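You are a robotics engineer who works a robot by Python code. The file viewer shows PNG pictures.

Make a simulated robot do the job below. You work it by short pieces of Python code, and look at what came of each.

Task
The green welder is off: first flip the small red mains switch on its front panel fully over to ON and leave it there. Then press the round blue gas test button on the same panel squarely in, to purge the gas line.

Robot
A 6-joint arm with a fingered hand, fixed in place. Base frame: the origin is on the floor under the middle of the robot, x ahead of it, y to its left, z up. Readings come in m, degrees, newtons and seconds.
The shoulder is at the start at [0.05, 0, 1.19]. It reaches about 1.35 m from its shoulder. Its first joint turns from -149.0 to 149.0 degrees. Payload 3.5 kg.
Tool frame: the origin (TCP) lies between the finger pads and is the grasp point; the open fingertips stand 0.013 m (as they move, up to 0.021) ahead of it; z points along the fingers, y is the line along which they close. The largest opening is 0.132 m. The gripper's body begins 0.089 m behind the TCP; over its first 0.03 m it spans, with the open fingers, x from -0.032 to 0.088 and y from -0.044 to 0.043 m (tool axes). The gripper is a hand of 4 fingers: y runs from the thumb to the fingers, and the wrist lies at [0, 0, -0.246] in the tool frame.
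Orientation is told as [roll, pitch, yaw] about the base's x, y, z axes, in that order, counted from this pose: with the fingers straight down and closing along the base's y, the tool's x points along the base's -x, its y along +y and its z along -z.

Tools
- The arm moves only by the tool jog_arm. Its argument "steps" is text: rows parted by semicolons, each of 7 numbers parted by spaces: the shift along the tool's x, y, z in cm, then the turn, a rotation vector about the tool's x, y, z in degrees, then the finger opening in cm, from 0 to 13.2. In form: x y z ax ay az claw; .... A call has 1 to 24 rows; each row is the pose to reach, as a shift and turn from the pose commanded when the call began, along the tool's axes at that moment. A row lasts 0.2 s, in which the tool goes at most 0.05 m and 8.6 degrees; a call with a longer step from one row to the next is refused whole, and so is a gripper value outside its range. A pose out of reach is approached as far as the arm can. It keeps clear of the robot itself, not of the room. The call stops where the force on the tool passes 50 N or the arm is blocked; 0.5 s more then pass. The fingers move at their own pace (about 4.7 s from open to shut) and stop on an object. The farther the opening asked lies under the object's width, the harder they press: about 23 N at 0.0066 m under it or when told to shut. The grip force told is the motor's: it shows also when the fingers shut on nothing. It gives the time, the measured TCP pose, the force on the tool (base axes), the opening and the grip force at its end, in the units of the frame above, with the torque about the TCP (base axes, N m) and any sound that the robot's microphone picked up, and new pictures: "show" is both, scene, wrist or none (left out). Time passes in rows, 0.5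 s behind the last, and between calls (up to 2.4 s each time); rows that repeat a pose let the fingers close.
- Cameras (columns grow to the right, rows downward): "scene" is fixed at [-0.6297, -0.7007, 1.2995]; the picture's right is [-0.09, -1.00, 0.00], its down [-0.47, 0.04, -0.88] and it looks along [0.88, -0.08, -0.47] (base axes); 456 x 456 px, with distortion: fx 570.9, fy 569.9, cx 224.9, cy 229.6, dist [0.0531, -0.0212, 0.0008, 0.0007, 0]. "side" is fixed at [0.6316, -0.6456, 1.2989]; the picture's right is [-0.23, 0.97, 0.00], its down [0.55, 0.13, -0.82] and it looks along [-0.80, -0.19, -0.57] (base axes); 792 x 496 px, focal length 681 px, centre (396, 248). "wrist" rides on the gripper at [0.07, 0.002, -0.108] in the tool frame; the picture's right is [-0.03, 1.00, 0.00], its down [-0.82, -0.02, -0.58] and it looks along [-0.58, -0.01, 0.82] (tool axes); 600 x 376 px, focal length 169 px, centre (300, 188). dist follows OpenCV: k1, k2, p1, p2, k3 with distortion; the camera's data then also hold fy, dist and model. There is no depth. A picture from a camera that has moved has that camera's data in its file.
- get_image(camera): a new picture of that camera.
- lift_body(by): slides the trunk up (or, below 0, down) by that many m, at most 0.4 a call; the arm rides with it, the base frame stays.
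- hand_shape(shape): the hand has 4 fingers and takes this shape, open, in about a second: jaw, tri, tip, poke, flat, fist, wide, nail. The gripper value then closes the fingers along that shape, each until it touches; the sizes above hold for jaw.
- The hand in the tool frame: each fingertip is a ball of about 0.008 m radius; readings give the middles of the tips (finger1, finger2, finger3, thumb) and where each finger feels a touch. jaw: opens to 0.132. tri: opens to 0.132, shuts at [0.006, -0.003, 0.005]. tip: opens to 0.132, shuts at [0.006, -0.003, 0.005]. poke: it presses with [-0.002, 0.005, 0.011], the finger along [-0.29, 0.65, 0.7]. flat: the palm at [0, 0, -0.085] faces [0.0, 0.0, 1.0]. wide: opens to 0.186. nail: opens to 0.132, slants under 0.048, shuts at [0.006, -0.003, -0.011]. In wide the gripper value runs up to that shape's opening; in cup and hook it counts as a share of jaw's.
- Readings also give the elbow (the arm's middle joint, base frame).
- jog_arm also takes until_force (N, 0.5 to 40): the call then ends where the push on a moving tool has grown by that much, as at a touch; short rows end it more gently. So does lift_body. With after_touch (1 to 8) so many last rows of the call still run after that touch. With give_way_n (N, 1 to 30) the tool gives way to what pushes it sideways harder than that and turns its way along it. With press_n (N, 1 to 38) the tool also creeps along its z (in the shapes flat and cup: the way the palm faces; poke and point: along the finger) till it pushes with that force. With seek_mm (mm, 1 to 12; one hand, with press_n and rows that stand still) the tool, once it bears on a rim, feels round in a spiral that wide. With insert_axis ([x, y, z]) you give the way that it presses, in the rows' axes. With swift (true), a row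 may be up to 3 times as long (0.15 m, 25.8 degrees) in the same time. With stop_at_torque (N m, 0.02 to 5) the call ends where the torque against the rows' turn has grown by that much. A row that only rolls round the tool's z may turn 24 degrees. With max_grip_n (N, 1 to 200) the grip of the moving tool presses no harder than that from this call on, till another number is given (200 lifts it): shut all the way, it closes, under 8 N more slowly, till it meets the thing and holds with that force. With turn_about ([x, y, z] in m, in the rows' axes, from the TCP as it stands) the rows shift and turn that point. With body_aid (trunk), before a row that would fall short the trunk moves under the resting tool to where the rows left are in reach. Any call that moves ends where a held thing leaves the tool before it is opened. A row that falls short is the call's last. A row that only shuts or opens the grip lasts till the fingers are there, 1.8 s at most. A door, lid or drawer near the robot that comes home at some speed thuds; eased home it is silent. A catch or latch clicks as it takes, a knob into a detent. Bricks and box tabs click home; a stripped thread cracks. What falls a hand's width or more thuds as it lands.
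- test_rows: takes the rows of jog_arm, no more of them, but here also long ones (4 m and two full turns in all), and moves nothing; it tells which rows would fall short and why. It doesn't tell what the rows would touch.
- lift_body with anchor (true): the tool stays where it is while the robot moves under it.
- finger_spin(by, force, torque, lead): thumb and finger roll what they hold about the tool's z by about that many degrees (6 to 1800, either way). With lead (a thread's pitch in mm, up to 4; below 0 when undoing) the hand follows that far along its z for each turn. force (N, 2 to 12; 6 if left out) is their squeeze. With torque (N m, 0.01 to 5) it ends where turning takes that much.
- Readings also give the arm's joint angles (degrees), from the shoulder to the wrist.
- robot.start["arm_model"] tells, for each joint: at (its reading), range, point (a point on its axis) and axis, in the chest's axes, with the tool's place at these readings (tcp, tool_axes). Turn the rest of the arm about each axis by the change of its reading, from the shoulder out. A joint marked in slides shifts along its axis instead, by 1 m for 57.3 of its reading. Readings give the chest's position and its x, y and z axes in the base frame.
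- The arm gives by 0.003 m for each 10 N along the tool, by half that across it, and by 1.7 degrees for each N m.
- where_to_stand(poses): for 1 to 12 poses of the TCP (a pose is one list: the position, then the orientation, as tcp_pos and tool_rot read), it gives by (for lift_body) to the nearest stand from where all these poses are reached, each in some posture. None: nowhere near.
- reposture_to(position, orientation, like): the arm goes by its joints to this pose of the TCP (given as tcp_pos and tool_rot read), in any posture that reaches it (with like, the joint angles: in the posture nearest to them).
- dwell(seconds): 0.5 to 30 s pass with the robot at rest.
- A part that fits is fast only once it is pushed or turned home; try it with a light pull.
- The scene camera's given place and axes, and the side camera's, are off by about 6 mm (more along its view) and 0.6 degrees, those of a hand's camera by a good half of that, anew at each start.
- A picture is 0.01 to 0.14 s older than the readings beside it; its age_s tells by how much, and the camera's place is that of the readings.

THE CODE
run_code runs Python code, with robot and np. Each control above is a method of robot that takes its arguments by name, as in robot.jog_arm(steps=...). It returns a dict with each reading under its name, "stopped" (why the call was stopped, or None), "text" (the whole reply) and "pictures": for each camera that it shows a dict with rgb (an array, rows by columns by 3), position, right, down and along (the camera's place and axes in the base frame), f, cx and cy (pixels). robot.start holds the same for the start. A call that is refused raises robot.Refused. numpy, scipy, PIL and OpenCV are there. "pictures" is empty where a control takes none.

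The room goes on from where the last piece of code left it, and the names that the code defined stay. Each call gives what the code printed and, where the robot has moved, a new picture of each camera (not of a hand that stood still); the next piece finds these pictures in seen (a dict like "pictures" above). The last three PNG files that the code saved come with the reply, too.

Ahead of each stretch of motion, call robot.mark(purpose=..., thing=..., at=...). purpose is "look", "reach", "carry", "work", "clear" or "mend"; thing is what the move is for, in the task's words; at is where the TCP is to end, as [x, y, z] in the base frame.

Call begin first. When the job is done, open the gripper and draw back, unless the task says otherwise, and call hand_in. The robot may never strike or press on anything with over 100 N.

Request:
begin()

```text
The code runs in /workdir/runs/start0.
time_s: 0.0
tcp_pos: [-0.1271, -0.5574, 0.9445]
tool_rot: [0.0, 0.1, 0.0]
contact_force: [-0.1, 0.4, -0.8]
torque: [0.01, -0.02, 0.02]
finger_gap: 0.1321
gripper_force: 0.0
shape: jaw
fingertips: [[0.0181, 0.0732, 0.005], [-0.0177, 0.0741, 0.0045], [-0.0188, -0.074, 0.0054], [0.0181, -0.0741, 0.0049]]
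joint angles: [107.6, 0.0, 3.0, 3.0, 0.0, -90.0, 162.4]
elbow: [-0.0971, -0.4644, 1.1889]
trunk travel left (down, up): [-0.855, 0.115]
chest position: [-0.0002, 0.0011, 1.1896]
chest axes: [[1.0, 0.0, 0.0], [0.0, 1.0, 0.0], [0.0, 0.0, 1.0]]
at 0 s; pictures: scene, wrist, side
```

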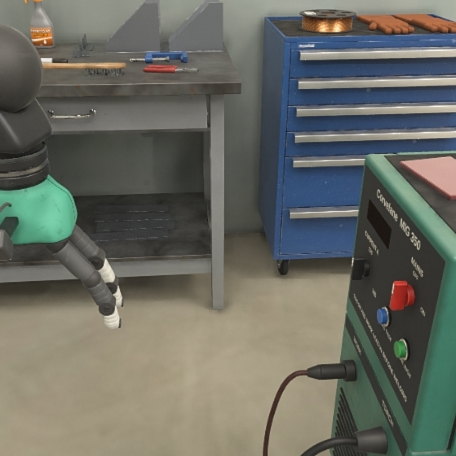

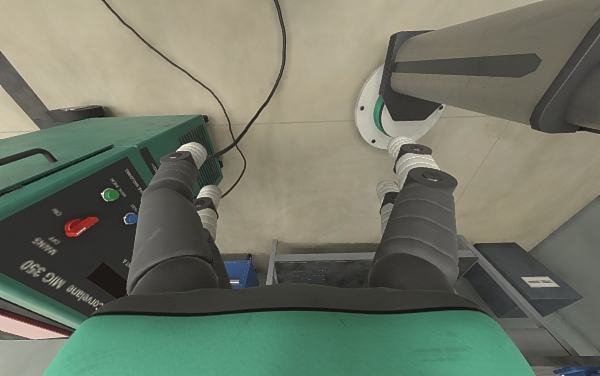

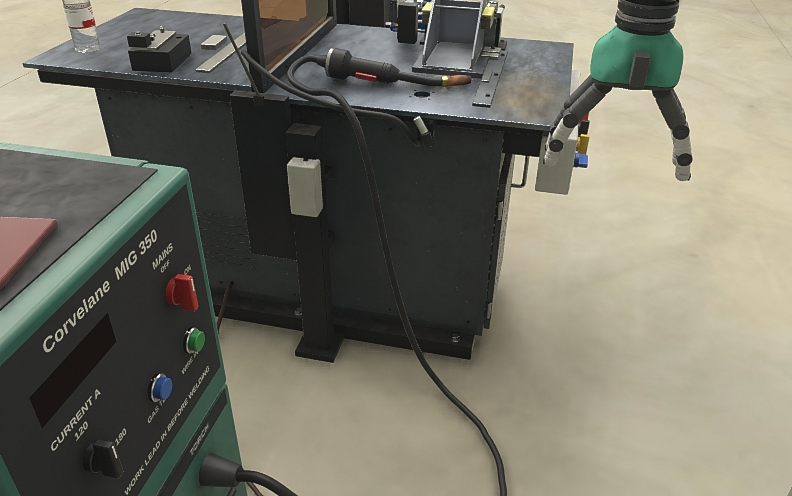

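```python
from PIL import Image
import json
P=robot.start['pictures']
for k,v in P.items():
    print(k,{a:(b if a!='rgb' else b.shape) for a,b in v.items()})
print(robot.start['arm_model'])
print([k for k in robot.start])
def crop(pic,box,s,name):
    im=Image.fromarray(pic['rgb'] if isinstance(pic,dict) else pic).crop(box)
    im=im.resize((im.width*s,im.height*s),Image.BICUBIC); im.save(name)
crop(P['scene'],(350,240,450,380),8,'a.png')
crop(P['side'],(130,230,230,420),6,'b.png')
crop(P['wrist'],(30,170,160,270),8,'c.png')
```

```text
scene {'position': array([-0.6297, -0.7007,  1.2995]), 'right': array([-0.0858, -0.9963,  0.    ]), 'down': array([-0.4659,  0.0401, -0.8839]), 'along': array([ 0.8807, -0.0758, -0.4676]), 'f': 570.9, 'cx': 224.9, 'cy': 229.6, 'fy': 569.9, 'dist': array([ 0.0531, -0.0212,  0.0008,  0.0007,  0.    ]), 'model': 'radial', 'age_s': 0.022, 'rgb': (456, 456, 3)}
wrist {'position': array([-0.198 , -0.5562,  1.0514]), 'right': array([2.530e-02, 9.997e-01, 4.000e-04]), 'down': array([ 0.8167, -0.0209,  0.5768]), 'along': array([ 0.5766, -0.0143, -0.8169]), 'f': 169.4, 'cx': 300.0, 'cy': 188.0, 'age_s': 0.038, 'rgb': (376, 600, 3)}
side {'position': array([ 0.6316, -0.6456,  1.2989]), 'right': array([-0.2338,  0.9723,  0.    ]), 'down': array([ 0.5495,  0.1322, -0.825 ]), 'along': array([-0.8021, -0.1929, -0.5652]), 'f': 681.4, 'cx': 396.0, 'cy': 248.0, 'age_s': 0.034, 'rgb': (496, 792, 3)}
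{'at': [107.65, 0.01, 3.01, 3.01, 0.0, -90.0, 162.36], 'range': [[-147.0, 147.0], [0.0, 0.0], [0.0, 18.0], [0.0, 18.0], [-164.0, 164.0], [-115.0, 115.0], [-172.0, 172.0]], 'point': [[0.05, 0.0, -0.11], [0.05, 0.0, 0.0], [-0.0751, -0.3931, 0.0], [-0.097, -0.4622, 0.0], [-0.097, -0.4622, 0.0], [-0.1274, -0.5575, 0.0], [-0.1274, -0.5575, -0.065]], 'axis': [[0.0, 0.0, -1.0], [0.0, 0.0, 0.0], [-0.3032, -0.9529, 0.0], [-0.3032, -0.9529, 0.0], [-0.3032, -0.9529, 0.0], [-0.9529, 0.3032, 0.0], [0.0, 0.0, -1.0]], 'slides': [False, False, True, True, False, False, False], 'tcp': [-0.1274, -0.5575, -0.2463], 'tool_axes': [[-1.0, 0.0001, 0.0], [0.0001, 1.0, 0.0], [0.0, 0.0, -1.0]]}
['stopped', 'text', 'time_s', 'tcp_pos', 'tool_rot', 'contact_force', 'torque', 'finger_gap', 'gripper_force', 'shape', 'fingertips', 'joint angles', 'elbow', 'trunk travel left (down, up)', 'chest position', 'chest axes', 'pictures', 'arm_model']
at 0 s; pictures: a.png, b.png, c.png
```

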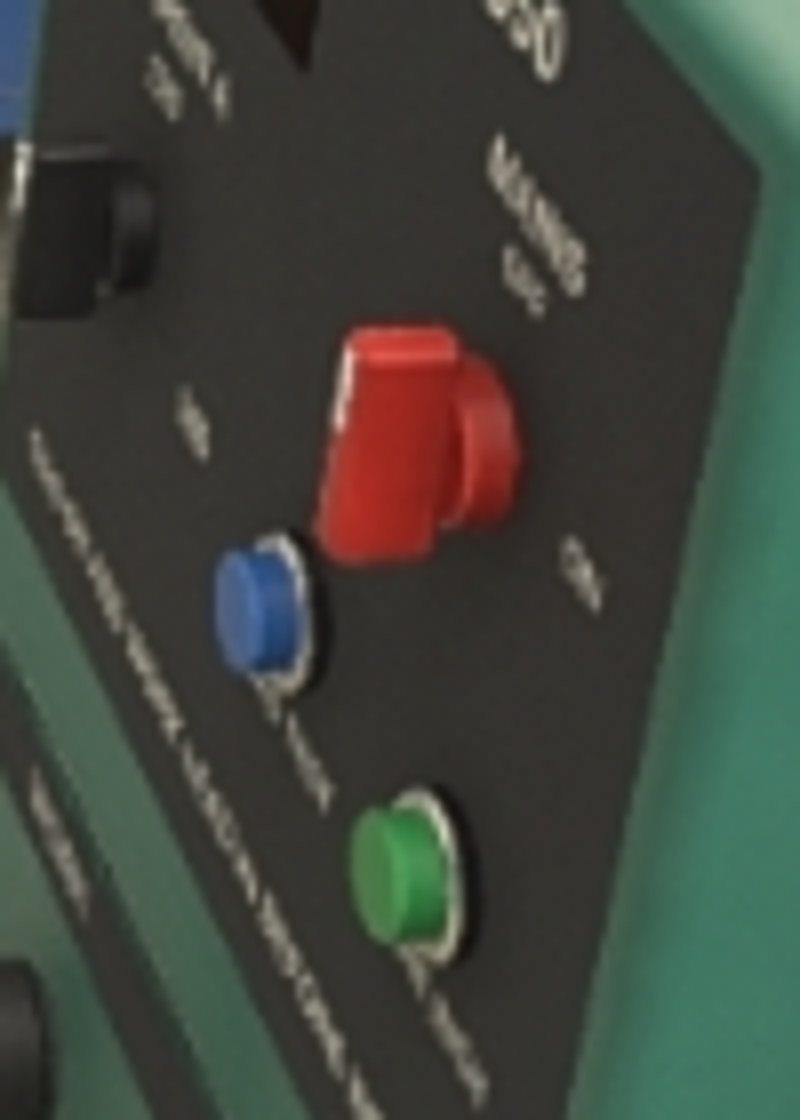

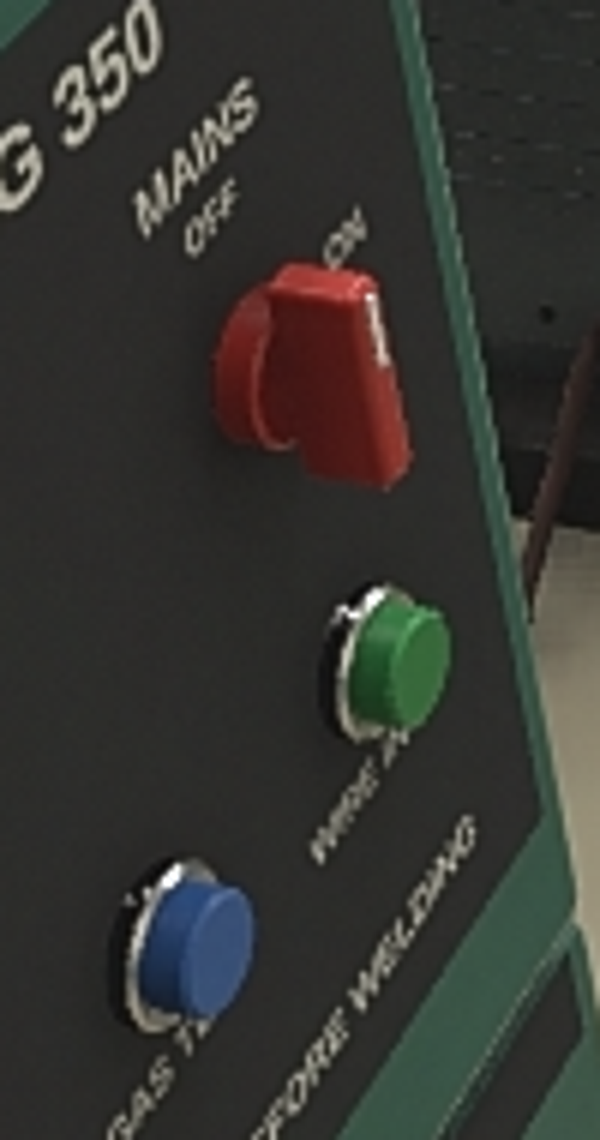

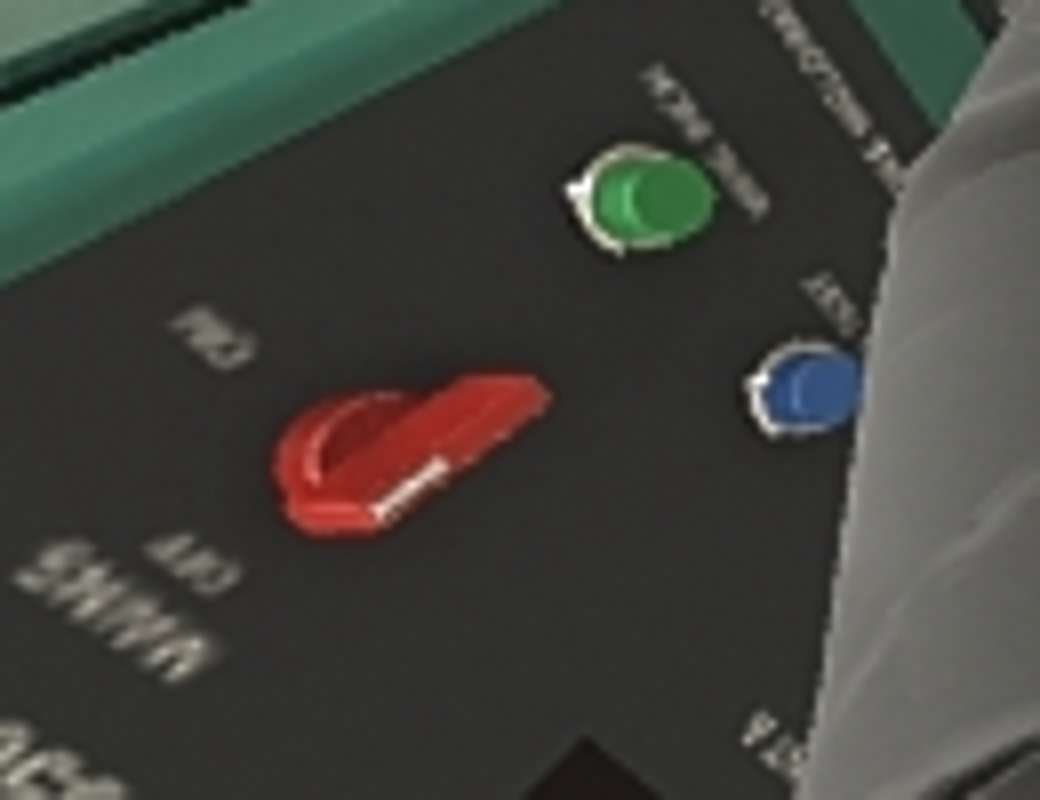

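```python
import cv2
from scipy.spatial.transform import Rotation as R
np.set_printoptions(precision=4,suppress=True)
def ray(c,uv):
    if 'dist' in c:
        K=np.array([[c['f'],0,c['cx']],[0,c['fy'],c['cy']],[0,0,1]])
        x,y=cv2.undistortPoints(np.array([[uv]],float),K,np.array(c['dist']))[0,0]
    else:
        x=(uv[0]-c['cx'])/c['f']; y=(uv[1]-c['cy'])/c['f']
    d=np.array(c['along'])+x*np.array(c['right'])+y*np.array(c['down'])
    return np.array(c['position']),d/np.linalg.norm(d)
def proj(c,p):
    d=np.array(p)-c['position']; q=np.array([d@c['right'],d@c['down'],d@c['along']])
    if 'dist' in c:
        K=np.array([[c['f'],0,c['cx']],[0,c['fy'],c['cy']],[0,0,1]])
        return cv2.projectPoints(q[None],np.zeros(3),np.zeros(3),K,np.array(c['dist']))[0][0,0]
    return np.array([c['cx']+c['f']*q[0]/q[2],c['cy']+c['f']*q[1]/q[2]])
def tri(obs):
    A=np.zeros((3,3));b=np.zeros(3)
    for c,uv in obs:
        o,d=ray(c,uv);M=np.eye(3)-np.outer(d,d);A+=M;b+=M@o
    p=np.linalg.solve(A,b)
    return p,[np.round(proj(c,p)-uv,1) for c,uv in obs]
sc=lambda x,y:(P['scene'],(350+x/8-.5,240+y/8-.5))
si=lambda x,y:(P['side'],(130+x/6-.5,230+y/6-.5))
wr=lambda x,y:(P['wrist'],(30+x/8-.5,170+y/8-.5))
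pts={'blue':[sc(240,611),si(222,950),wr(828,389)],
'green':[sc(377,876),si(421,670),wr(676,199)],
'white_top':[sc(349,347),si(371,295),wr(376,516)],
'white_bot':[sc(339,428),si(383,365),wr(446,465)],
'ON':[sc(582,573),si(347,238),wr(212,338)],
'OFF':[sc(524,281),si(212,218),wr(194,565)],
'MAINS':[sc(537,218),si(197,158),wr(115,610)],
'bar_bot':[sc(322,545),si(399,478),wr(546,388)],
}
for k,o in pts.items():
    print(k,*tri(o),'|',tri(o[:2])[0])
```

```text
blue [ 0.141  -1.0374  0.7093] [array([3.2, 1. ]), array([3.3, 0.4]), array([0.8, 1.4])] | [ 0.1444 -1.036   0.7111]
green [ 0.0567 -1.0372  0.708 ] [array([3.7, 0.7]), array([3.6, 0.6]), array([0.9, 1.4])] | [ 0.0601 -1.0361  0.7094]
white_top [ 0.072  -1.0207  0.8226] [array([3.4, 0.9]), array([3. , 0.2]), array([1.5, 1.7])] | [ 0.076  -1.0194  0.8239]
white_bot [ 0.0719 -1.0212  0.805 ] [array([3.4, 0.5]), array([3.2, 0.5]), array([1.3, 1.4])] | [ 0.0754 -1.0201  0.806 ]
ON [ 0.0292 -1.0521  0.8005] [array([3.7, 0.6]), array([3.1, 0.2]), array([2. , 1.5])] | [ 0.033  -1.051   0.8012]
OFF [ 0.0723 -1.052   0.8361] [array([3.2, 0.6]), array([2.7, 0.1]), array([1.8, 1.4])] | [ 0.0759 -1.0507  0.8369]
MAINS [ 0.0715 -1.0525  0.8501] [array([3.6, 0.8]), array([ 2.9, -0.3]), array([2.5, 1.5])] | [ 0.0759 -1.0509  0.8509]
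bar_bot [ 0.0725 -1.0223  0.7767] [array([3.6, 0.9]), array([3.4, 0.4]), array([1.2, 1.6])] | [ 0.0763 -1.021   0.7781]
at 0 s; pictures: none, as the robot has not moved
```

```python
def avg(cam,n=5):
    ps=[robot.get_image(camera=cam)['pictures'][cam] for _ in range(n)]
    c=dict(ps[-1]); c['rgb']=np.mean([p['rgb'] for p in ps],0).round().astype(np.uint8); return c
A0={k:avg(k) for k in ['scene','side','wrist']}
crop(A0['scene'],(320,140,456,456),4,'a.png')
crop(A0['side'],(0,150,260,496),4,'b.png')
crop(A0['wrist'],(0,100,230,350),5,'c.png')
```

```text
at 0 s; pictures: a.png, b.png, c.png
```

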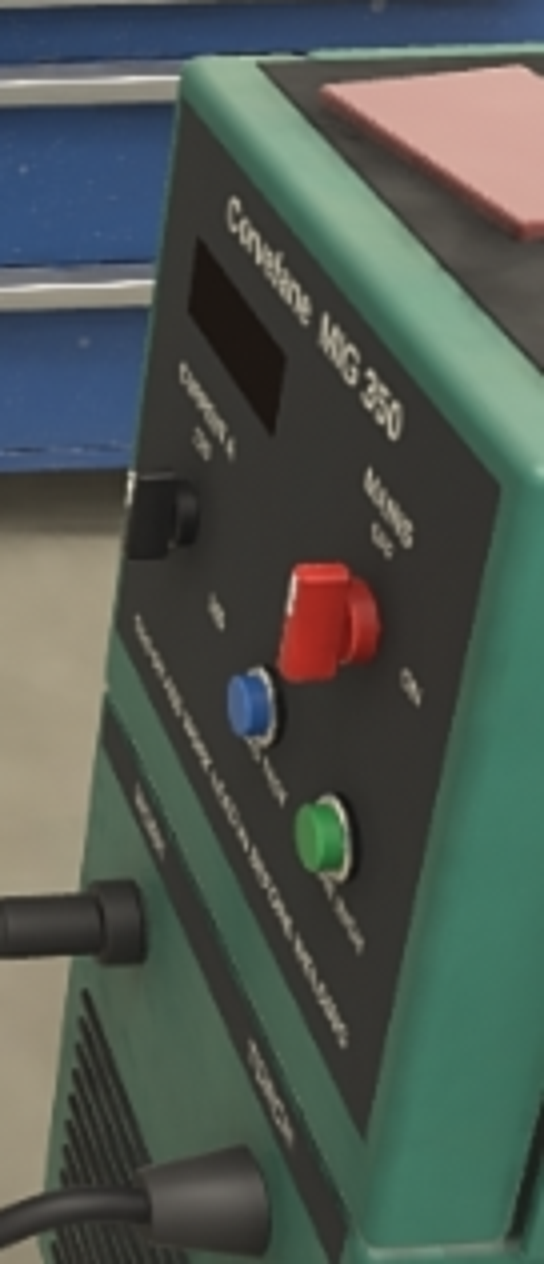

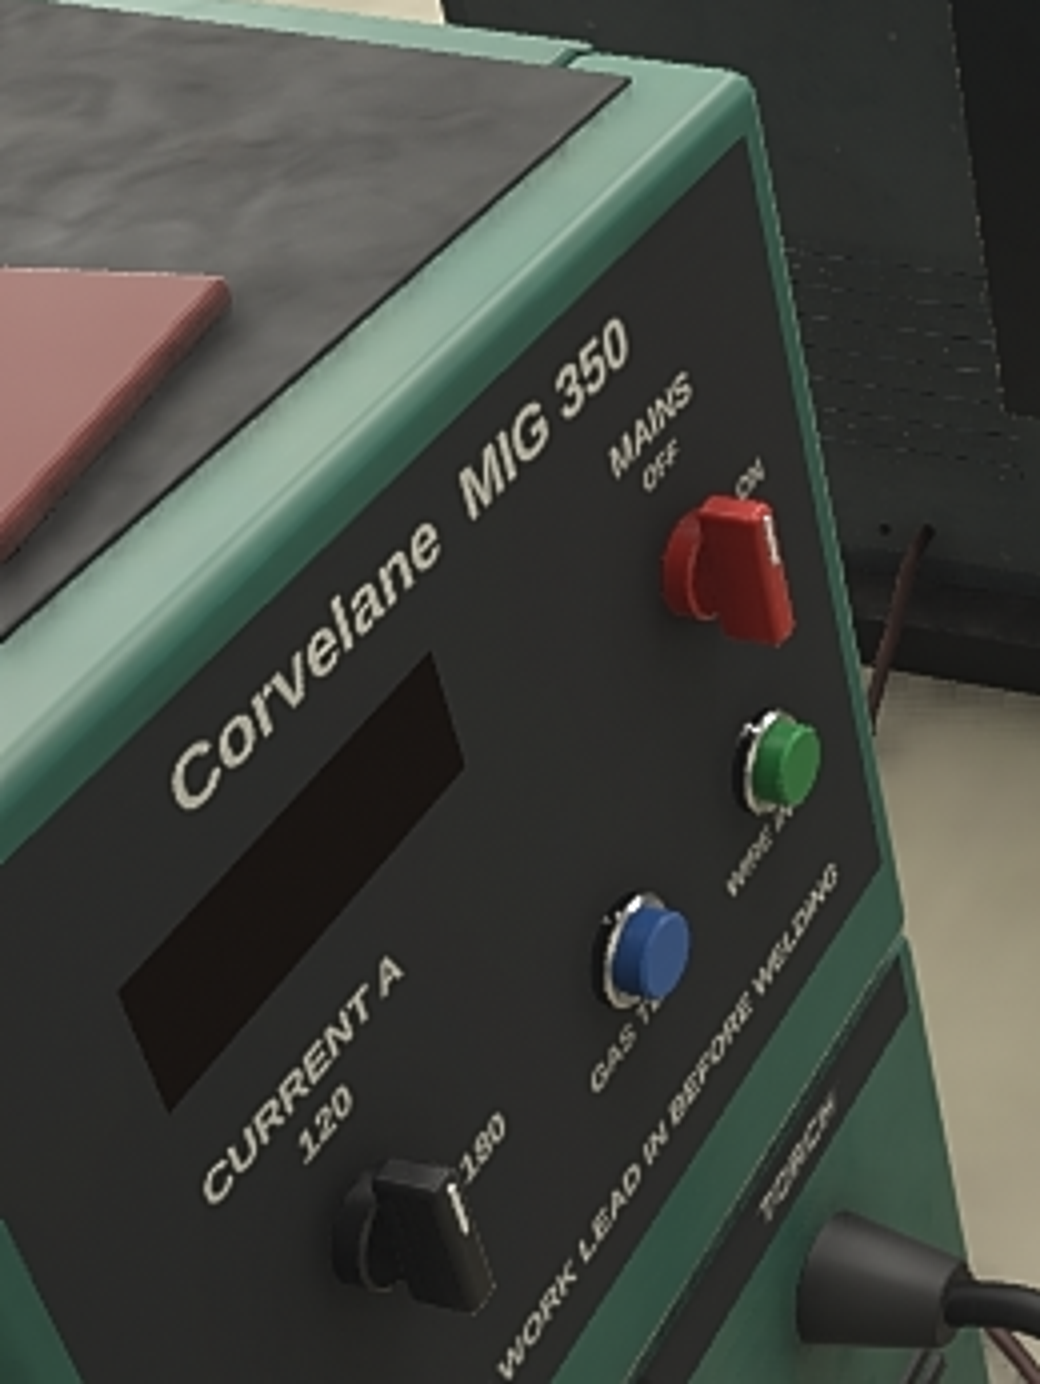

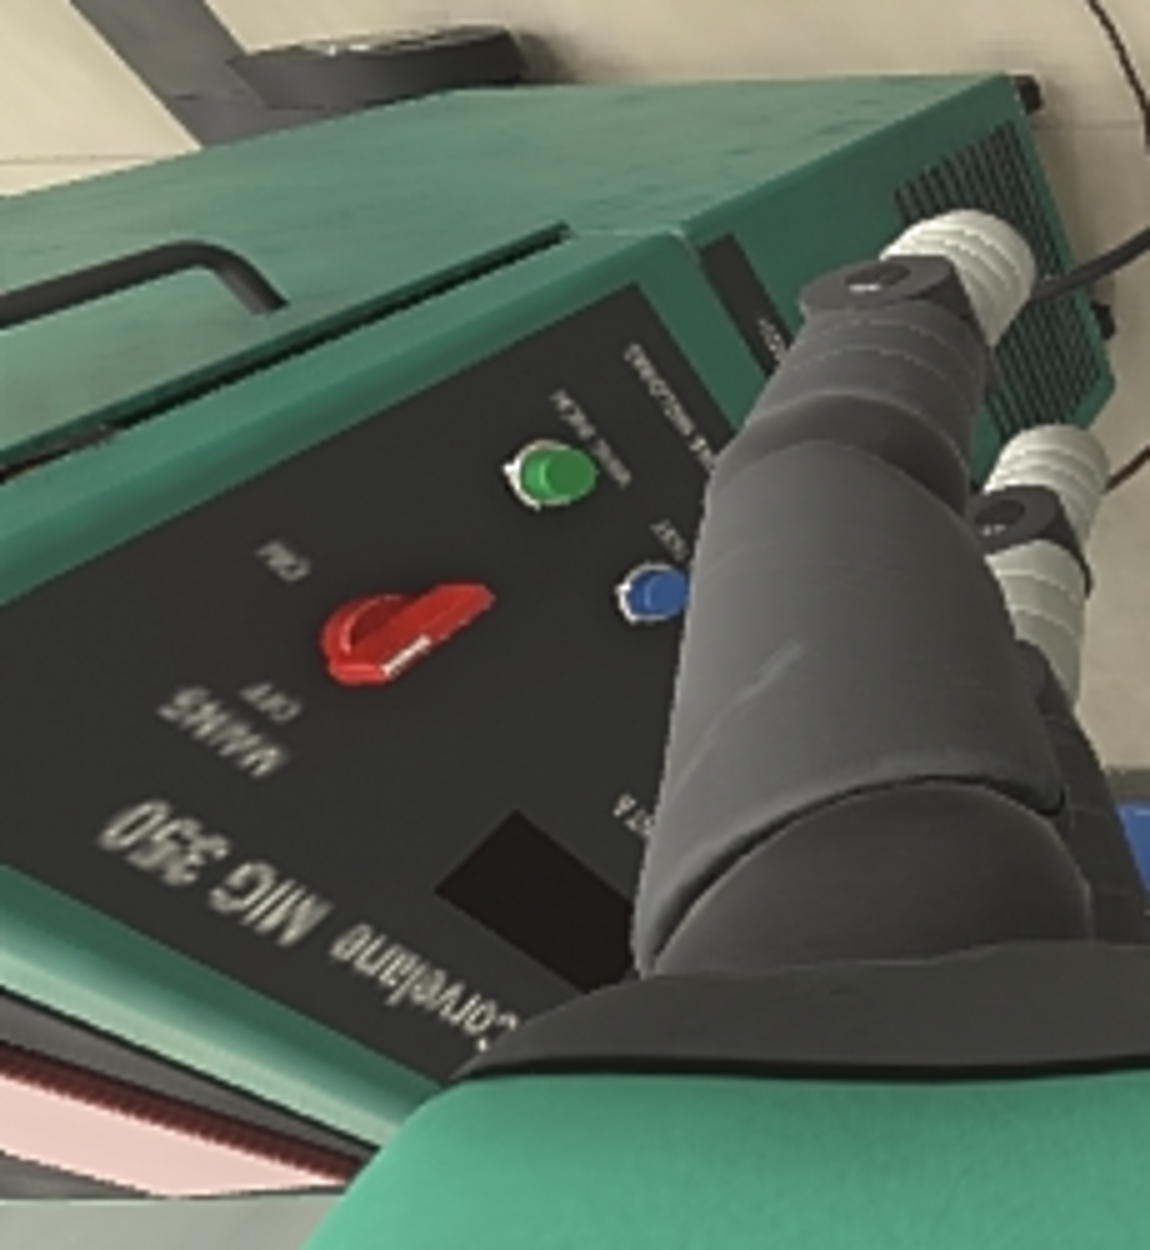

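```python
from PIL import ImageDraw
R0=np.diag([-1.,1,-1])
def Rm(rpy): return R.from_euler('xyz',rpy,degrees=True).as_matrix()@R0
def rpy_of(M): return R.from_matrix(M@R0.T).as_euler('xyz',degrees=True)
s=robot.start
tips=np.array(s['tcp_pos'])+np.array(s['fingertips'])@Rm(s['tool_rot']).T
def over(c,box,sf,name,pts3=(),rad=None):
    im=Image.fromarray(c['rgb']).crop(box); im=im.resize((im.width*sf,im.height*sf),Image.BICUBIC)
    d=ImageDraw.Draw(im)
    for p in pts3:
        u,v=proj(c,p); x=(u+.5-box[0])*sf;y=(v+.5-box[1])*sf
        d.line([x-5,y,x+5,y],fill='yellow');d.line([x,y-5,x,y+5],fill='yellow')
        if rad:
            r=rad*c['f']/((p-c['position'])@c['along'])*sf; d.ellipse([x-r,y-r,x+r,y+r],outline='cyan')
    im.save(name)
over(A0['scene'],(70,250,150,340),10,'a.png',tips,.008)
over(A0['side'],(530,110,710,200),6,'b.png',tips,.008)
over(A0['wrist'],(150,120,450,230),4,'c.png',tips,.008)
```

```text
at 0 s; pictures: a.png, b.png, c.png
```

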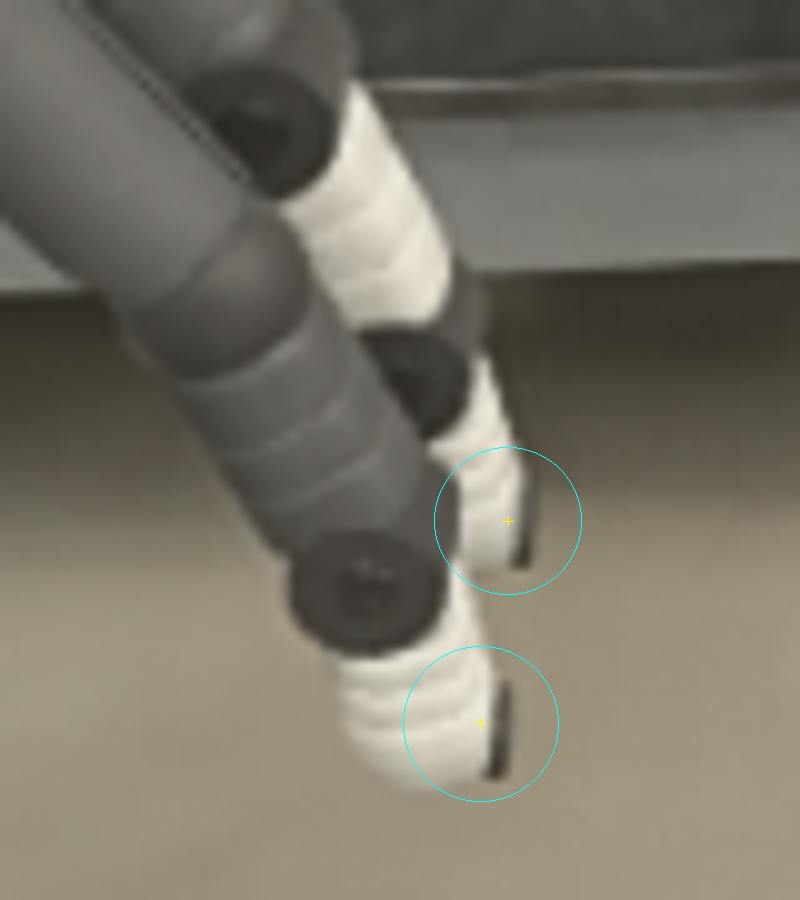

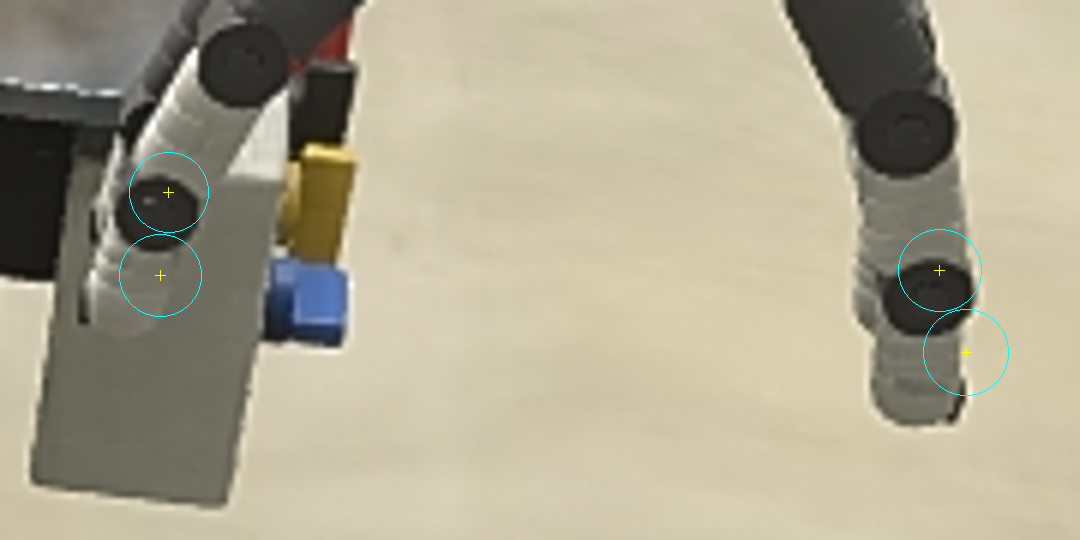

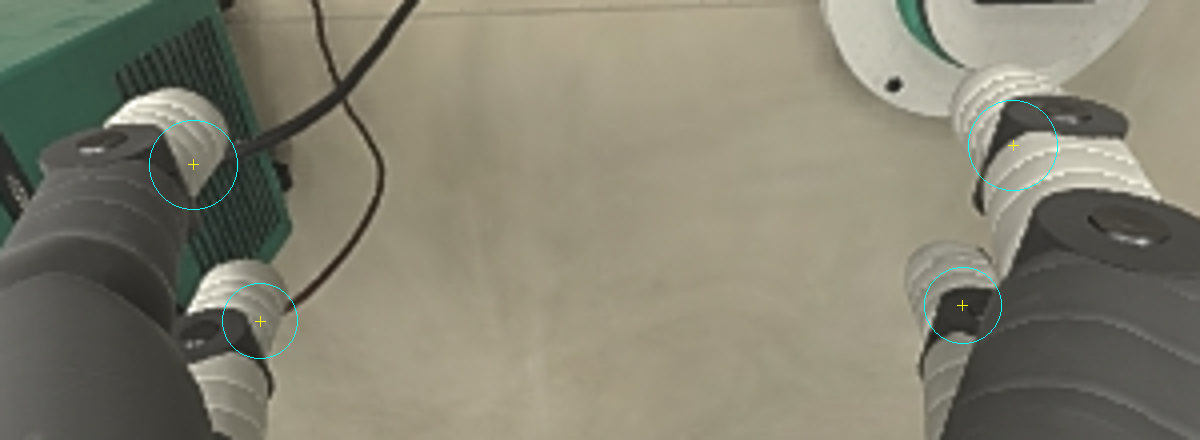

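```python
from scipy.optimize import least_squares
def px(cam,box,sf): return lambda x,y:(cam,np.array([box[0]+x/sf-.5,box[1]+y/sf-.5]))
for k in P: P[k]['name']=k; A0[k]['name']=k
sc2=px(A0['scene'],(320,140),4); si2=px(A0['side'],(0,150),4); wr2=px(A0['wrist'],(0,100),5)
pts.update({
'dTR':[sc2(287,355),si2(432,651),wr2(435,889)],
'dBR':[sc2(274,437),si2(465,766),wr2(517,811)],
'dTL':[sc2(198,235),si2(118,993)],
'dBL':[sc2(188,312),si2(170,1114)],
'pTR':[sc2(501,489),si2(745,135)],
'pBR':[sc2(364,1140),si2(882,861),wr2(636,282)],
})
sc3=px(A0['scene'],(70,250),10); si3=px(A0['side'],(530,110),6); wr3=px(A0['wrist'],(150,120),4)
known=[(tips[3],sc3(422,714),1.),(tips[2],sc3(453,507),1.),(tips[2],si3(126,297),1.),(tips[1],si3(915,384),1.),
(tips[3],wr3(182,135),2.5),(tips[2],wr3(248,298),2.5),(tips[0],wr3(996,112),2.5),(tips[1],wr3(943,281),2.5)]
names=['scene','side','wrist']
def corr(c,x):
    i=names.index(c['name']); d=x[6*i:6*i+6]
    M=np.array([c['right'],c['down'],c['along']]).T
    M2=M@R.from_rotvec(d[3:]).as_matrix()
    o=dict(c); o['position']=np.array(c['position'])+M@d[:3]; o['right'],o['down'],o['along']=M2.T
    return o
onpanel=['ON','OFF','MAINS','dTR','dBR','dTL','dBL','pTR','pBR']
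def bundle():
    keys=list(pts)
    x0=np.r_[np.zeros(18),-1.052,0,np.concatenate([tri(pts[k])[0] for k in keys])]
    def f(x):
        r=[]
        for i,sg in enumerate([1,1,.6]):
            r+=list(x[6*i:6*i+3]/(np.array([.005,.005,.008])*sg))+list(x[6*i+3:6*i+6]/np.radians(.5*sg))
        Q={k:x[20+3*j:23+3*j] for j,k in enumerate(keys)}
        for k in keys:
            for c,uv in pts[k]: r+=list((proj(corr(c,x),Q[k])-uv)/.4)
        for p,(c,uv),sg in known: r+=list((proj(corr(c,x),p)-uv)/sg)
        for k in onpanel: r.append((Q[k][1]-x[18]-x[19]*(Q[k][0]-.07))/.0005)
        for a,b in [('dTR','dTL'),('dBR','dBL'),('blue','green')]: r.append((Q[a][2]-Q[b][2])/.0005)
        for a,b in [('dTR','dBR'),('pTR','pBR'),('white_top','bar_bot')]: r.append((Q[a][0]-Q[b][0])/.0005)
        return np.array(r)
    sol=least_squares(f,x0,loss='soft_l1',x_scale=.01); x=sol.x
    sd=np.sqrt(np.diag(np.linalg.inv(sol.jac.T@sol.jac)))
    print('cost',sol.cost,len(sol.fun)); 
    for i in range(3): print(names[i],x[6*i:6*i+3],np.degrees(x[6*i+3:6*i+6]))
    print('plane',x[18],np.degrees(x[19]),np.degrees(sd[19]))
    Q={k:x[20+3*j:23+3*j] for j,k in enumerate(keys)}
    for j,k in enumerate(keys): print(k,Q[k],sd[20+3*j:23+3*j])
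    return x,Q
X,Q=bundle()
crop(A0['scene'],(382,273,422,318),20,'a.png')
crop(A0['side'],(160,267,205,317),20,'b.png')
crop(A0['wrist'],(58,210,104,244),20,'c.png')
```

```text
cost 12.145176696593666 127
scene [ 0.0071 -0.0026  0.0005] [-0.2896 -0.1641 -0.3331]
side [ 0.     -0.0014 -0.0068] [ 0.1131  0.4183 -0.2381]
wrist [0.0025 0.0048 0.0001] [-0.0519 -0.0613  0.1254]
plane -1.0510383278283095 0.20311167027331528 0.26223194518586357
blue [ 0.1401 -1.0365  0.7105] [0.0031 0.0033 0.003 ]
green [ 0.0556 -1.0361  0.7102] [0.0027 0.0033 0.003 ]
white_top [ 0.0712 -1.0198  0.8246] [0.0027 0.0031 0.0022]
white_bot [ 0.0708 -1.0204  0.8068] [0.0027 0.0031 0.0023]
ON [ 0.0282 -1.0512  0.8026] [0.0026 0.0034 0.0024]
OFF [ 0.0712 -1.0511  0.838 ] [0.0028 0.0033 0.0022]
MAINS [ 0.0708 -1.0513  0.8521] [0.0028 0.0033 0.0021]
bar_bot [ 0.0714 -1.0214  0.7786] [0.0027 0.0031 0.0024]
dTR [ 0.1816 -1.0504  0.8569] [0.0033 0.0034 0.0022]
dBR [ 0.1817 -1.0505  0.8178] [0.0033 0.0034 0.0024]
dTL [ 0.3017 -1.0503  0.8568] [0.0039 0.0035 0.0023]
dBL [ 0.3015 -1.0503  0.8176] [0.0039 0.0035 0.0025]
pTR [-0.0042 -1.0513  0.9065] [0.0026 0.0033 0.0018]
pBR [-0.0041 -1.0513  0.609 ] [0.0026 0.0034 0.0039]
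at 0 s; pictures: a.png, b.png, c.png
```

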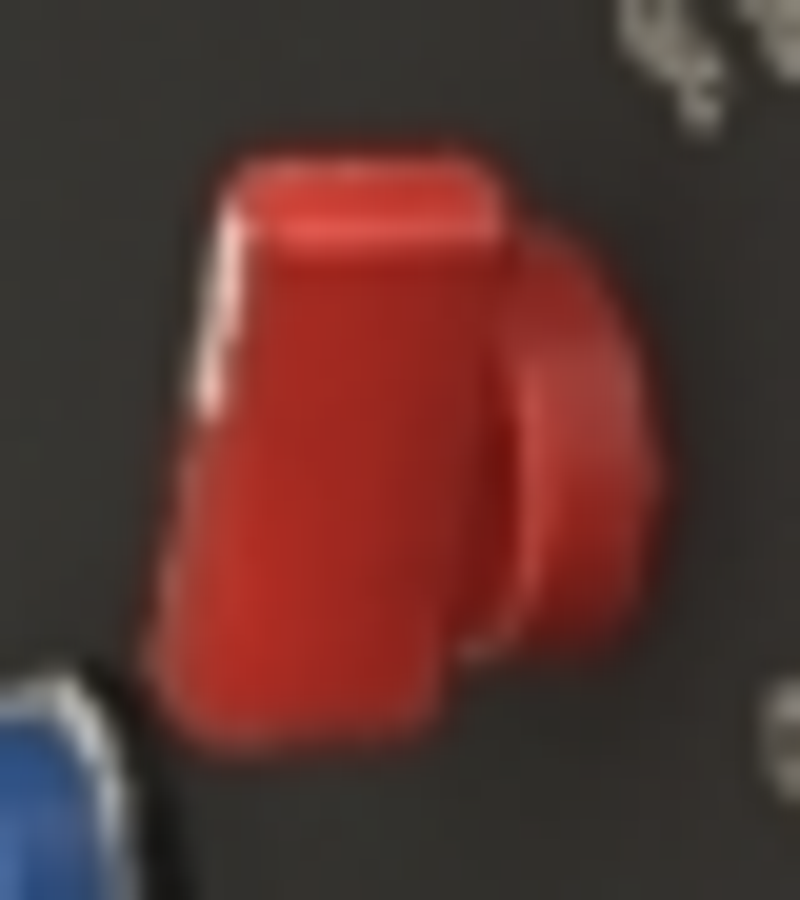

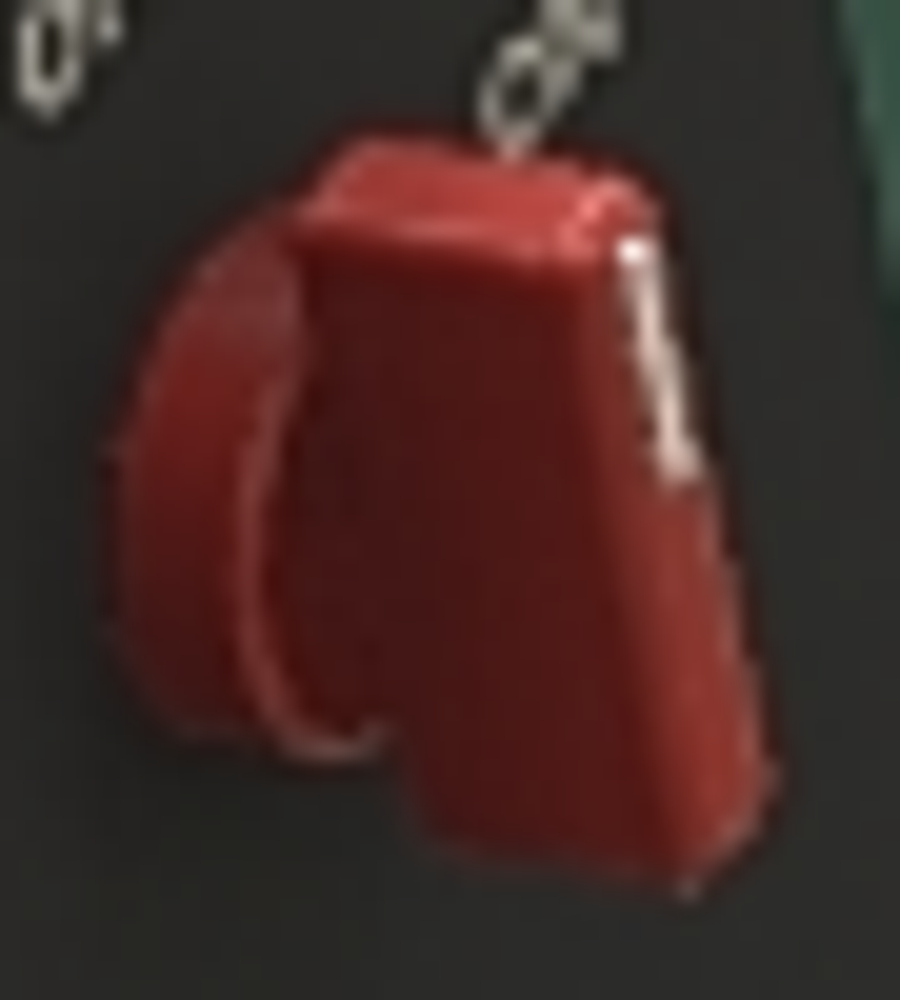

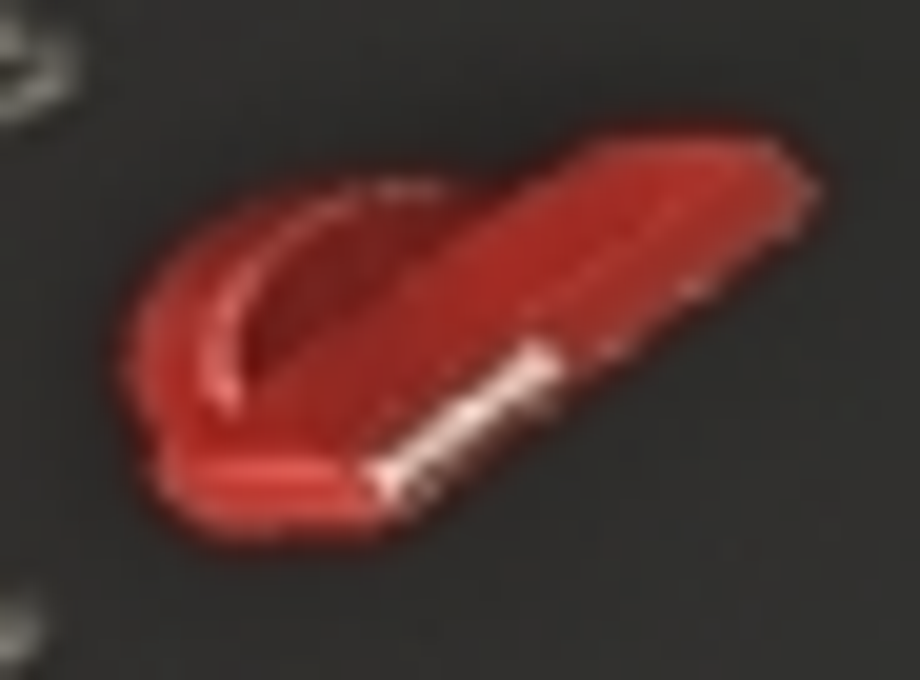

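```python
Rk=np.array([[0,0,1],[-1,0,0],[0,-1,0]],float).T   # cols: x up, y=-X, z=-Y
print(np.linalg.det(Rk),rpy_of(Rk))
Rk90=Rk@R.from_rotvec([0,0,90],degrees=True).as_matrix(); print(rpy_of(Rk90))
p0=np.array(s['tcp_pos']);M0=Rm(s['tool_rot'])
def row(p0,M0,p,M,g):
    d=M0.T@(np.array(p)-p0)*100; a=R.from_matrix(M0.T@M).as_rotvec(degrees=True)
    return ' '.join('%.3f'%v for v in [*d,*a,g])
def T(f,**k):
    try:
        r=f(**k); print(r['text'] if isinstance(r,dict) and 'text' in r else r); return r
    except robot.Refused as e: print('REFUSED',e)
T(robot.test_rows,steps=row(p0,M0,[.071,-.93,.8025],Rk,4))
for dz in [-.02,-.05,-.1,-.2]:
    T(robot.test_rows,steps=row(p0,M0,p0+[0,0,dz],M0,4))
T(robot.where_to_stand,poses=[[.071,-.93,.8025,*rpy_of(Rk)],[.071,-1.028,.8025,*rpy_of(Rk)],[.071,-1.028,.8025,*rpy_of(Rk90)]])
T(robot.where_to_stand,poses=[[.14,-1.028,.71,*rpy_of(Rk90)]])
T(robot.where_to_stand,poses=[[.071,-1.028,.8025,*rpy_of(Rk)],[.14,-1.028,.71,*rpy_of(Rk90)]])
```

```text
solution.py:74: UserWarning: Gimbal lock detected. Setting third angle to zero since it is not possible to uniquely determine all angles.
1.0 [-90.  90.   0.]
[-90.   0.   0.]
would fall short: row 1 (row 1: the arm can't take that pose from this posture; short by 0.441 m and 118.0 degrees; no clear posture reaches the last pose from here; with body_aid the robot looks for a place from which the rows are in reach)
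fingertips at the last pose, as now bent (base frame): [[-0.003, -0.935, 0.82], [-0.003, -0.935, 0.784], [0.145, -0.935, 0.785], [0.145, -0.935, 0.821]]
would fall short: row 1 (row 1: the arm can't take that pose from this posture; short by 0.02 m and 0.0 degrees; no clear posture reaches the last pose from here; with body_aid the robot looks for a place from which the rows are in reach)
fingertips at the last pose, as now bent (base frame): [[-0.145, -0.484, 0.919], [-0.109, -0.484, 0.919], [-0.109, -0.632, 0.919], [-0.145, -0.632, 0.919]]
would fall short: row 1 (row 1: the arm can't take that pose from this posture; short by 0.049 m and 0.0 degrees; the last pose is in reach with the trunk moved by -0.05 m; with body_aid the robot looks for a place from which the rows are in reach)
fingertips at the last pose, as now bent (base frame): [[-0.145, -0.484, 0.889], [-0.109, -0.484, 0.889], [-0.109, -0.632, 0.889], [-0.145, -0.632, 0.889]]
would fall short: row 1 (row 1: the arm can't take that pose from this posture; short by 0.1 m and 0.0 degrees; the last pose is in reach with the trunk moved by -0.1 m; with body_aid the robot looks for a place from which the rows are in reach)
fingertips at the last pose, as now bent (base frame): [[-0.145, -0.484, 0.839], [-0.109, -0.484, 0.839], [-0.109, -0.632, 0.839], [-0.145, -0.632, 0.839]]
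would fall short: row 1 (row 1: the arm can't take that pose from this posture; short by 0.199 m and 0.0 degrees; the last pose is in reach with the trunk moved by -0.2 m; with body_aid the robot looks for a place from which the rows are in reach)
fingertips at the last pose, as now bent (base frame): [[-0.145, -0.484, 0.739], [-0.109, -0.484, 0.739], [-0.109, -0.632, 0.739], [-0.145, -0.632, 0.739]]
by: None
by: None
by: None
at 0 s; pictures: scene, wrist, side
```

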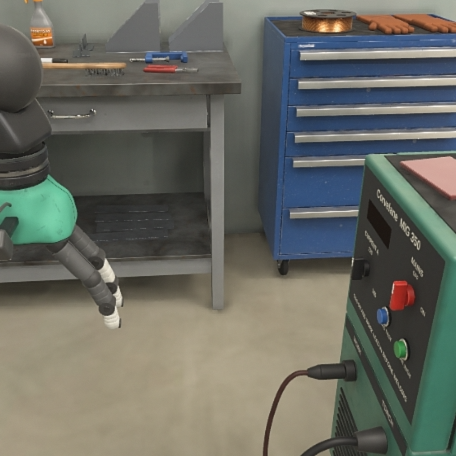

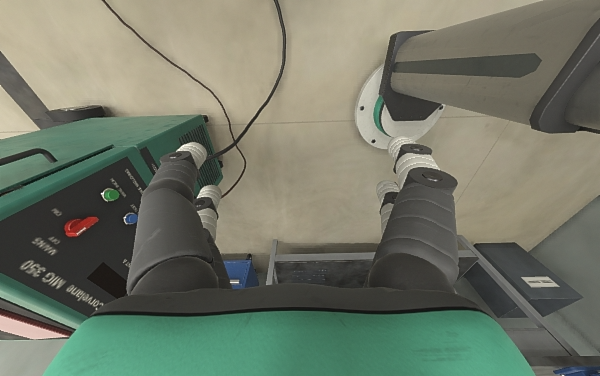

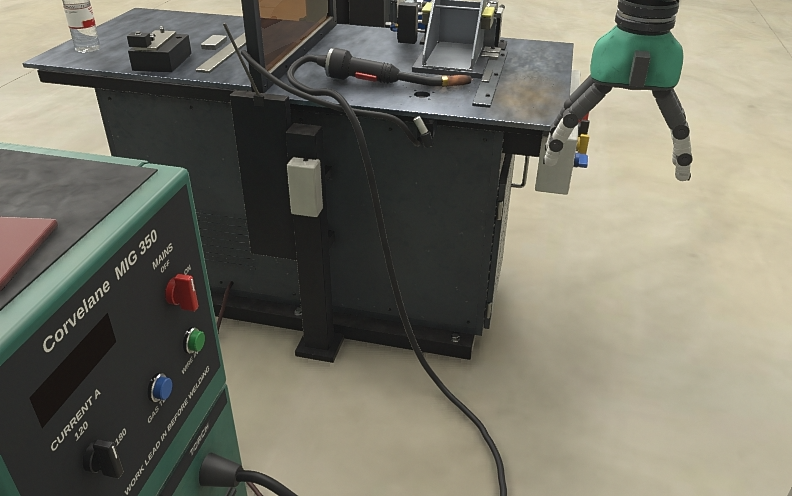

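```python
import warnings; warnings.filterwarnings('ignore')
am=s['arm_model']
def fk(q,chest):
    p=np.array(am['tcp'],float); M=np.array(am['tool_axes'],float).T
    for i in reversed(range(7)):
        ax=np.array(am['axis'][i],float); d=q[i]-am['at'][i]
        if not ax.any(): continue
        ax/=np.linalg.norm(ax)
        if am['slides'][i]: p=p+ax*d/57.3
        else:
            Ri=R.from_rotvec(ax*d,degrees=True).as_matrix(); o=np.array(am['point'][i]); p=o+Ri@(p-o); M=Ri@M
    return p+chest,M
ch=np.array([0,0,1.19])
q0=np.array(am['at'])
pc,Mc=fk(q0,ch); print(pc)
def q_level(x,y,roll=0):
    w=np.array([x-.05,y+.2463]); r=np.linalg.norm(w); q1=np.degrees(np.arctan2(-w[1],w[0]))
    sl=3.01+(r-np.hypot(.1774,.5575))/2*57.3
    return np.array([q1,0,sl,sl,90,90-q1,roll])
q1=q_level(.0712,-.965); print(q1,*fk(q1,ch))
def ease(n,a=.25):
    t=(np.arange(n)+.5)/n; v=np.minimum(1,np.minimum(t,1-t)/a); return np.cumsum(v)/v.sum()
def check(path,p,M):
    mx=[0,0]
    for pp,MM in path:
        mx=[max(mx[0],np.linalg.norm(pp-p)),max(mx[1],np.degrees(R.from_matrix(M.T@MM).magnitude()))];p,M=pp,MM
    return mx
path=[fk(q0+(q1-q0)*u,ch) for u in ease(21,.2)]
print(check(path,pc,Mc)); print(np.array([p for p,M in path]))
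rows1=[row(pc,Mc,p,M,4) for p,M in path]
ex=[row(pc,Mc,[.0712,-1.028,1.19],Rk,4),row(pc,Mc,[.0712,-1.028,1.19],Rk@R.from_rotvec([0,0,100],degrees=True).as_matrix(),4),row(pc,Mc,[.14,-.97,1.19],Rk90,4)]
T(robot.test_rows,steps=';'.join(rows1+ex));
```

```text
[-0.1274 -0.5575  0.9437]
[88.3104  0.      6.8482  6.8482 90.      1.6896  0.    ] [ 0.0713 -0.965   1.1899] [[ 0.0001 -1.     -0.    ]
 [-0.      0.     -1.    ]
 [ 1.      0.0001 -0.    ]]
[np.float64(0.046210860186791186), np.float64(12.153843992722763)]
[[-0.1246 -0.5623  0.9437]
 [-0.116  -0.5767  0.9442]
 [-0.1014 -0.6004  0.9462]
 [-0.0805 -0.6328  0.9516]
 [-0.0554 -0.6702  0.9617]
 [-0.0309 -0.7057  0.9756]
 [-0.0077 -0.7392  0.9927]
 [ 0.0135 -0.7703  1.0125]
 [ 0.0323 -0.799   1.0342]
 [ 0.0483 -0.8253  1.057 ]
 [ 0.0611 -0.8492  1.0802]
 [ 0.0709 -0.8708  1.1029]
 [ 0.0775 -0.8901  1.1244]
 [ 0.0811 -0.9073  1.1438]
 [ 0.0822 -0.9226  1.1604]
 [ 0.0811 -0.936   1.1738]
 [ 0.0784 -0.9476  1.1833]
 [ 0.0754 -0.956   1.1881]
 [ 0.0731 -0.9612  1.1898]
 [ 0.0717 -0.9641  1.19  ]
 [ 0.0713 -0.965   1.1899]]
would fall short: row 23 (row 23: the arm can't take that pose from this posture; short by 0.002 m and 106.0 degrees; another posture of the arm reaches the last pose; with body_aid the robot looks for a place from which the rows are in reach)
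fingertips at the last pose, as now bent (base frame): [[0.122, -0.975, 1.116], [0.158, -0.975, 1.116], [0.158, -0.975, 1.264], [0.122, -0.975, 1.264]]
at 0 s; pictures: scene, wrist, side
```

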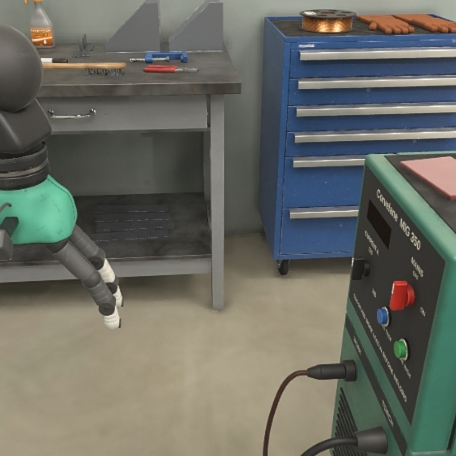

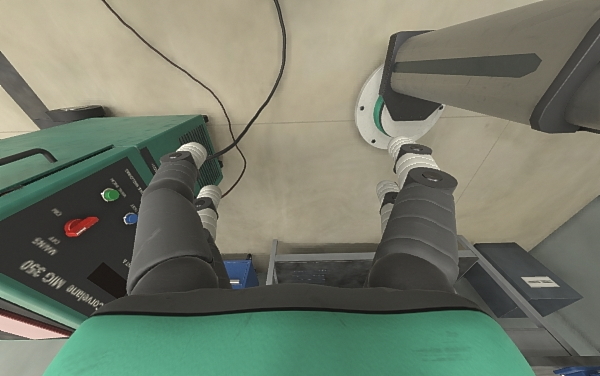

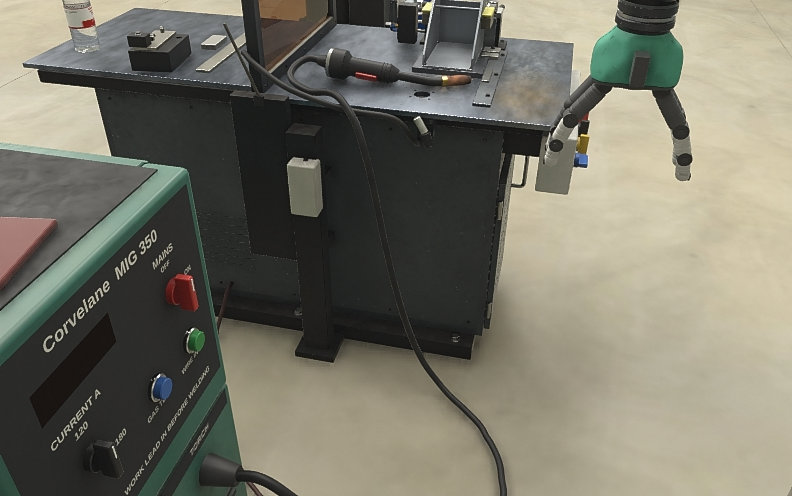

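```python
Rg=R.from_euler('z',-.5,degrees=True).as_matrix()@Rk
print(rpy_of(Rg),np.abs(Rm(rpy_of(Rg))-Rg).max())
robot.mark(purpose='reach',thing='red mains switch',at=[.0712,-.955,.8025])
r=T(robot.reposture_to,position=[.0712,-.955,1.19],orientation=[float(v) for v in rpy_of(Rg)],like=[88.1,0,6.6,6.6,90,2.4,0])
if r and not r['stopped'] and abs(r['tcp_pos'][1]+.955)<.01:
    r=T(robot.lift_body,by=round(.8025-1.19,4))
```

```text
[-89.5  90.    0. ] 2.220446049250313e-16
time_s: 4.2
tcp_pos: [0.0711, -0.954, 1.1905]
tool_rot: [-97.6, 89.9, -7.9]
contact_force: [0.9, 0.4, -0.2]
torque: [-0.02, 0.01, 0.02]
finger_gap: 0.1321
gripper_force: 0.1
shape: jaw
fingertips: [[0.0181, 0.0732, 0.005], [-0.0177, 0.0741, 0.0045], [-0.0188, -0.074, 0.0054], [0.0181, -0.0741, 0.0049]]
joint angles: [88.2, 0.0, 6.6, 6.6, 89.3, 2.1, 0.9]
elbow: [0.07, -0.6063, 1.1908]
trunk travel left (down, up): [-0.855, 0.115]
chest position: [-0.0015, 0.0005, 1.1896]
chest axes: [[1.0, 0.0, 0.0], [0.0, 1.0, 0.0], [0.0, 0.0, 1.0]]
time_s: 9.0
tcp_pos: [0.0716, -0.9549, 0.8018]
tool_rot: [-54.2, 89.9, 35.4]
contact_force: [-0.3, -0.2, 0.2]
torque: [-0.02, -0.01, -0.01]
finger_gap: 0.1321
gripper_force: 0.0
shape: jaw
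fingertips: [[0.0181, 0.0732, 0.005], [-0.0177, 0.0741, 0.0045], [-0.0188, -0.074, 0.0054], [0.0181, -0.0741, 0.0049]]
joint angles: [88.1, 0.0, 6.6, 6.6, 92.8, 2.3, -2.7]
elbow: [0.071, -0.6075, 0.801]
trunk travel left (down, up): [-0.468, 0.502]
chest position: [0.0003, 0.0005, 0.8028]
chest axes: [[1.0, 0.0, 0.0], [0.0, 1.0, 0.0], [0.0, 0.0, 1.0]]
at 9 s; pictures: scene, wrist, side
```

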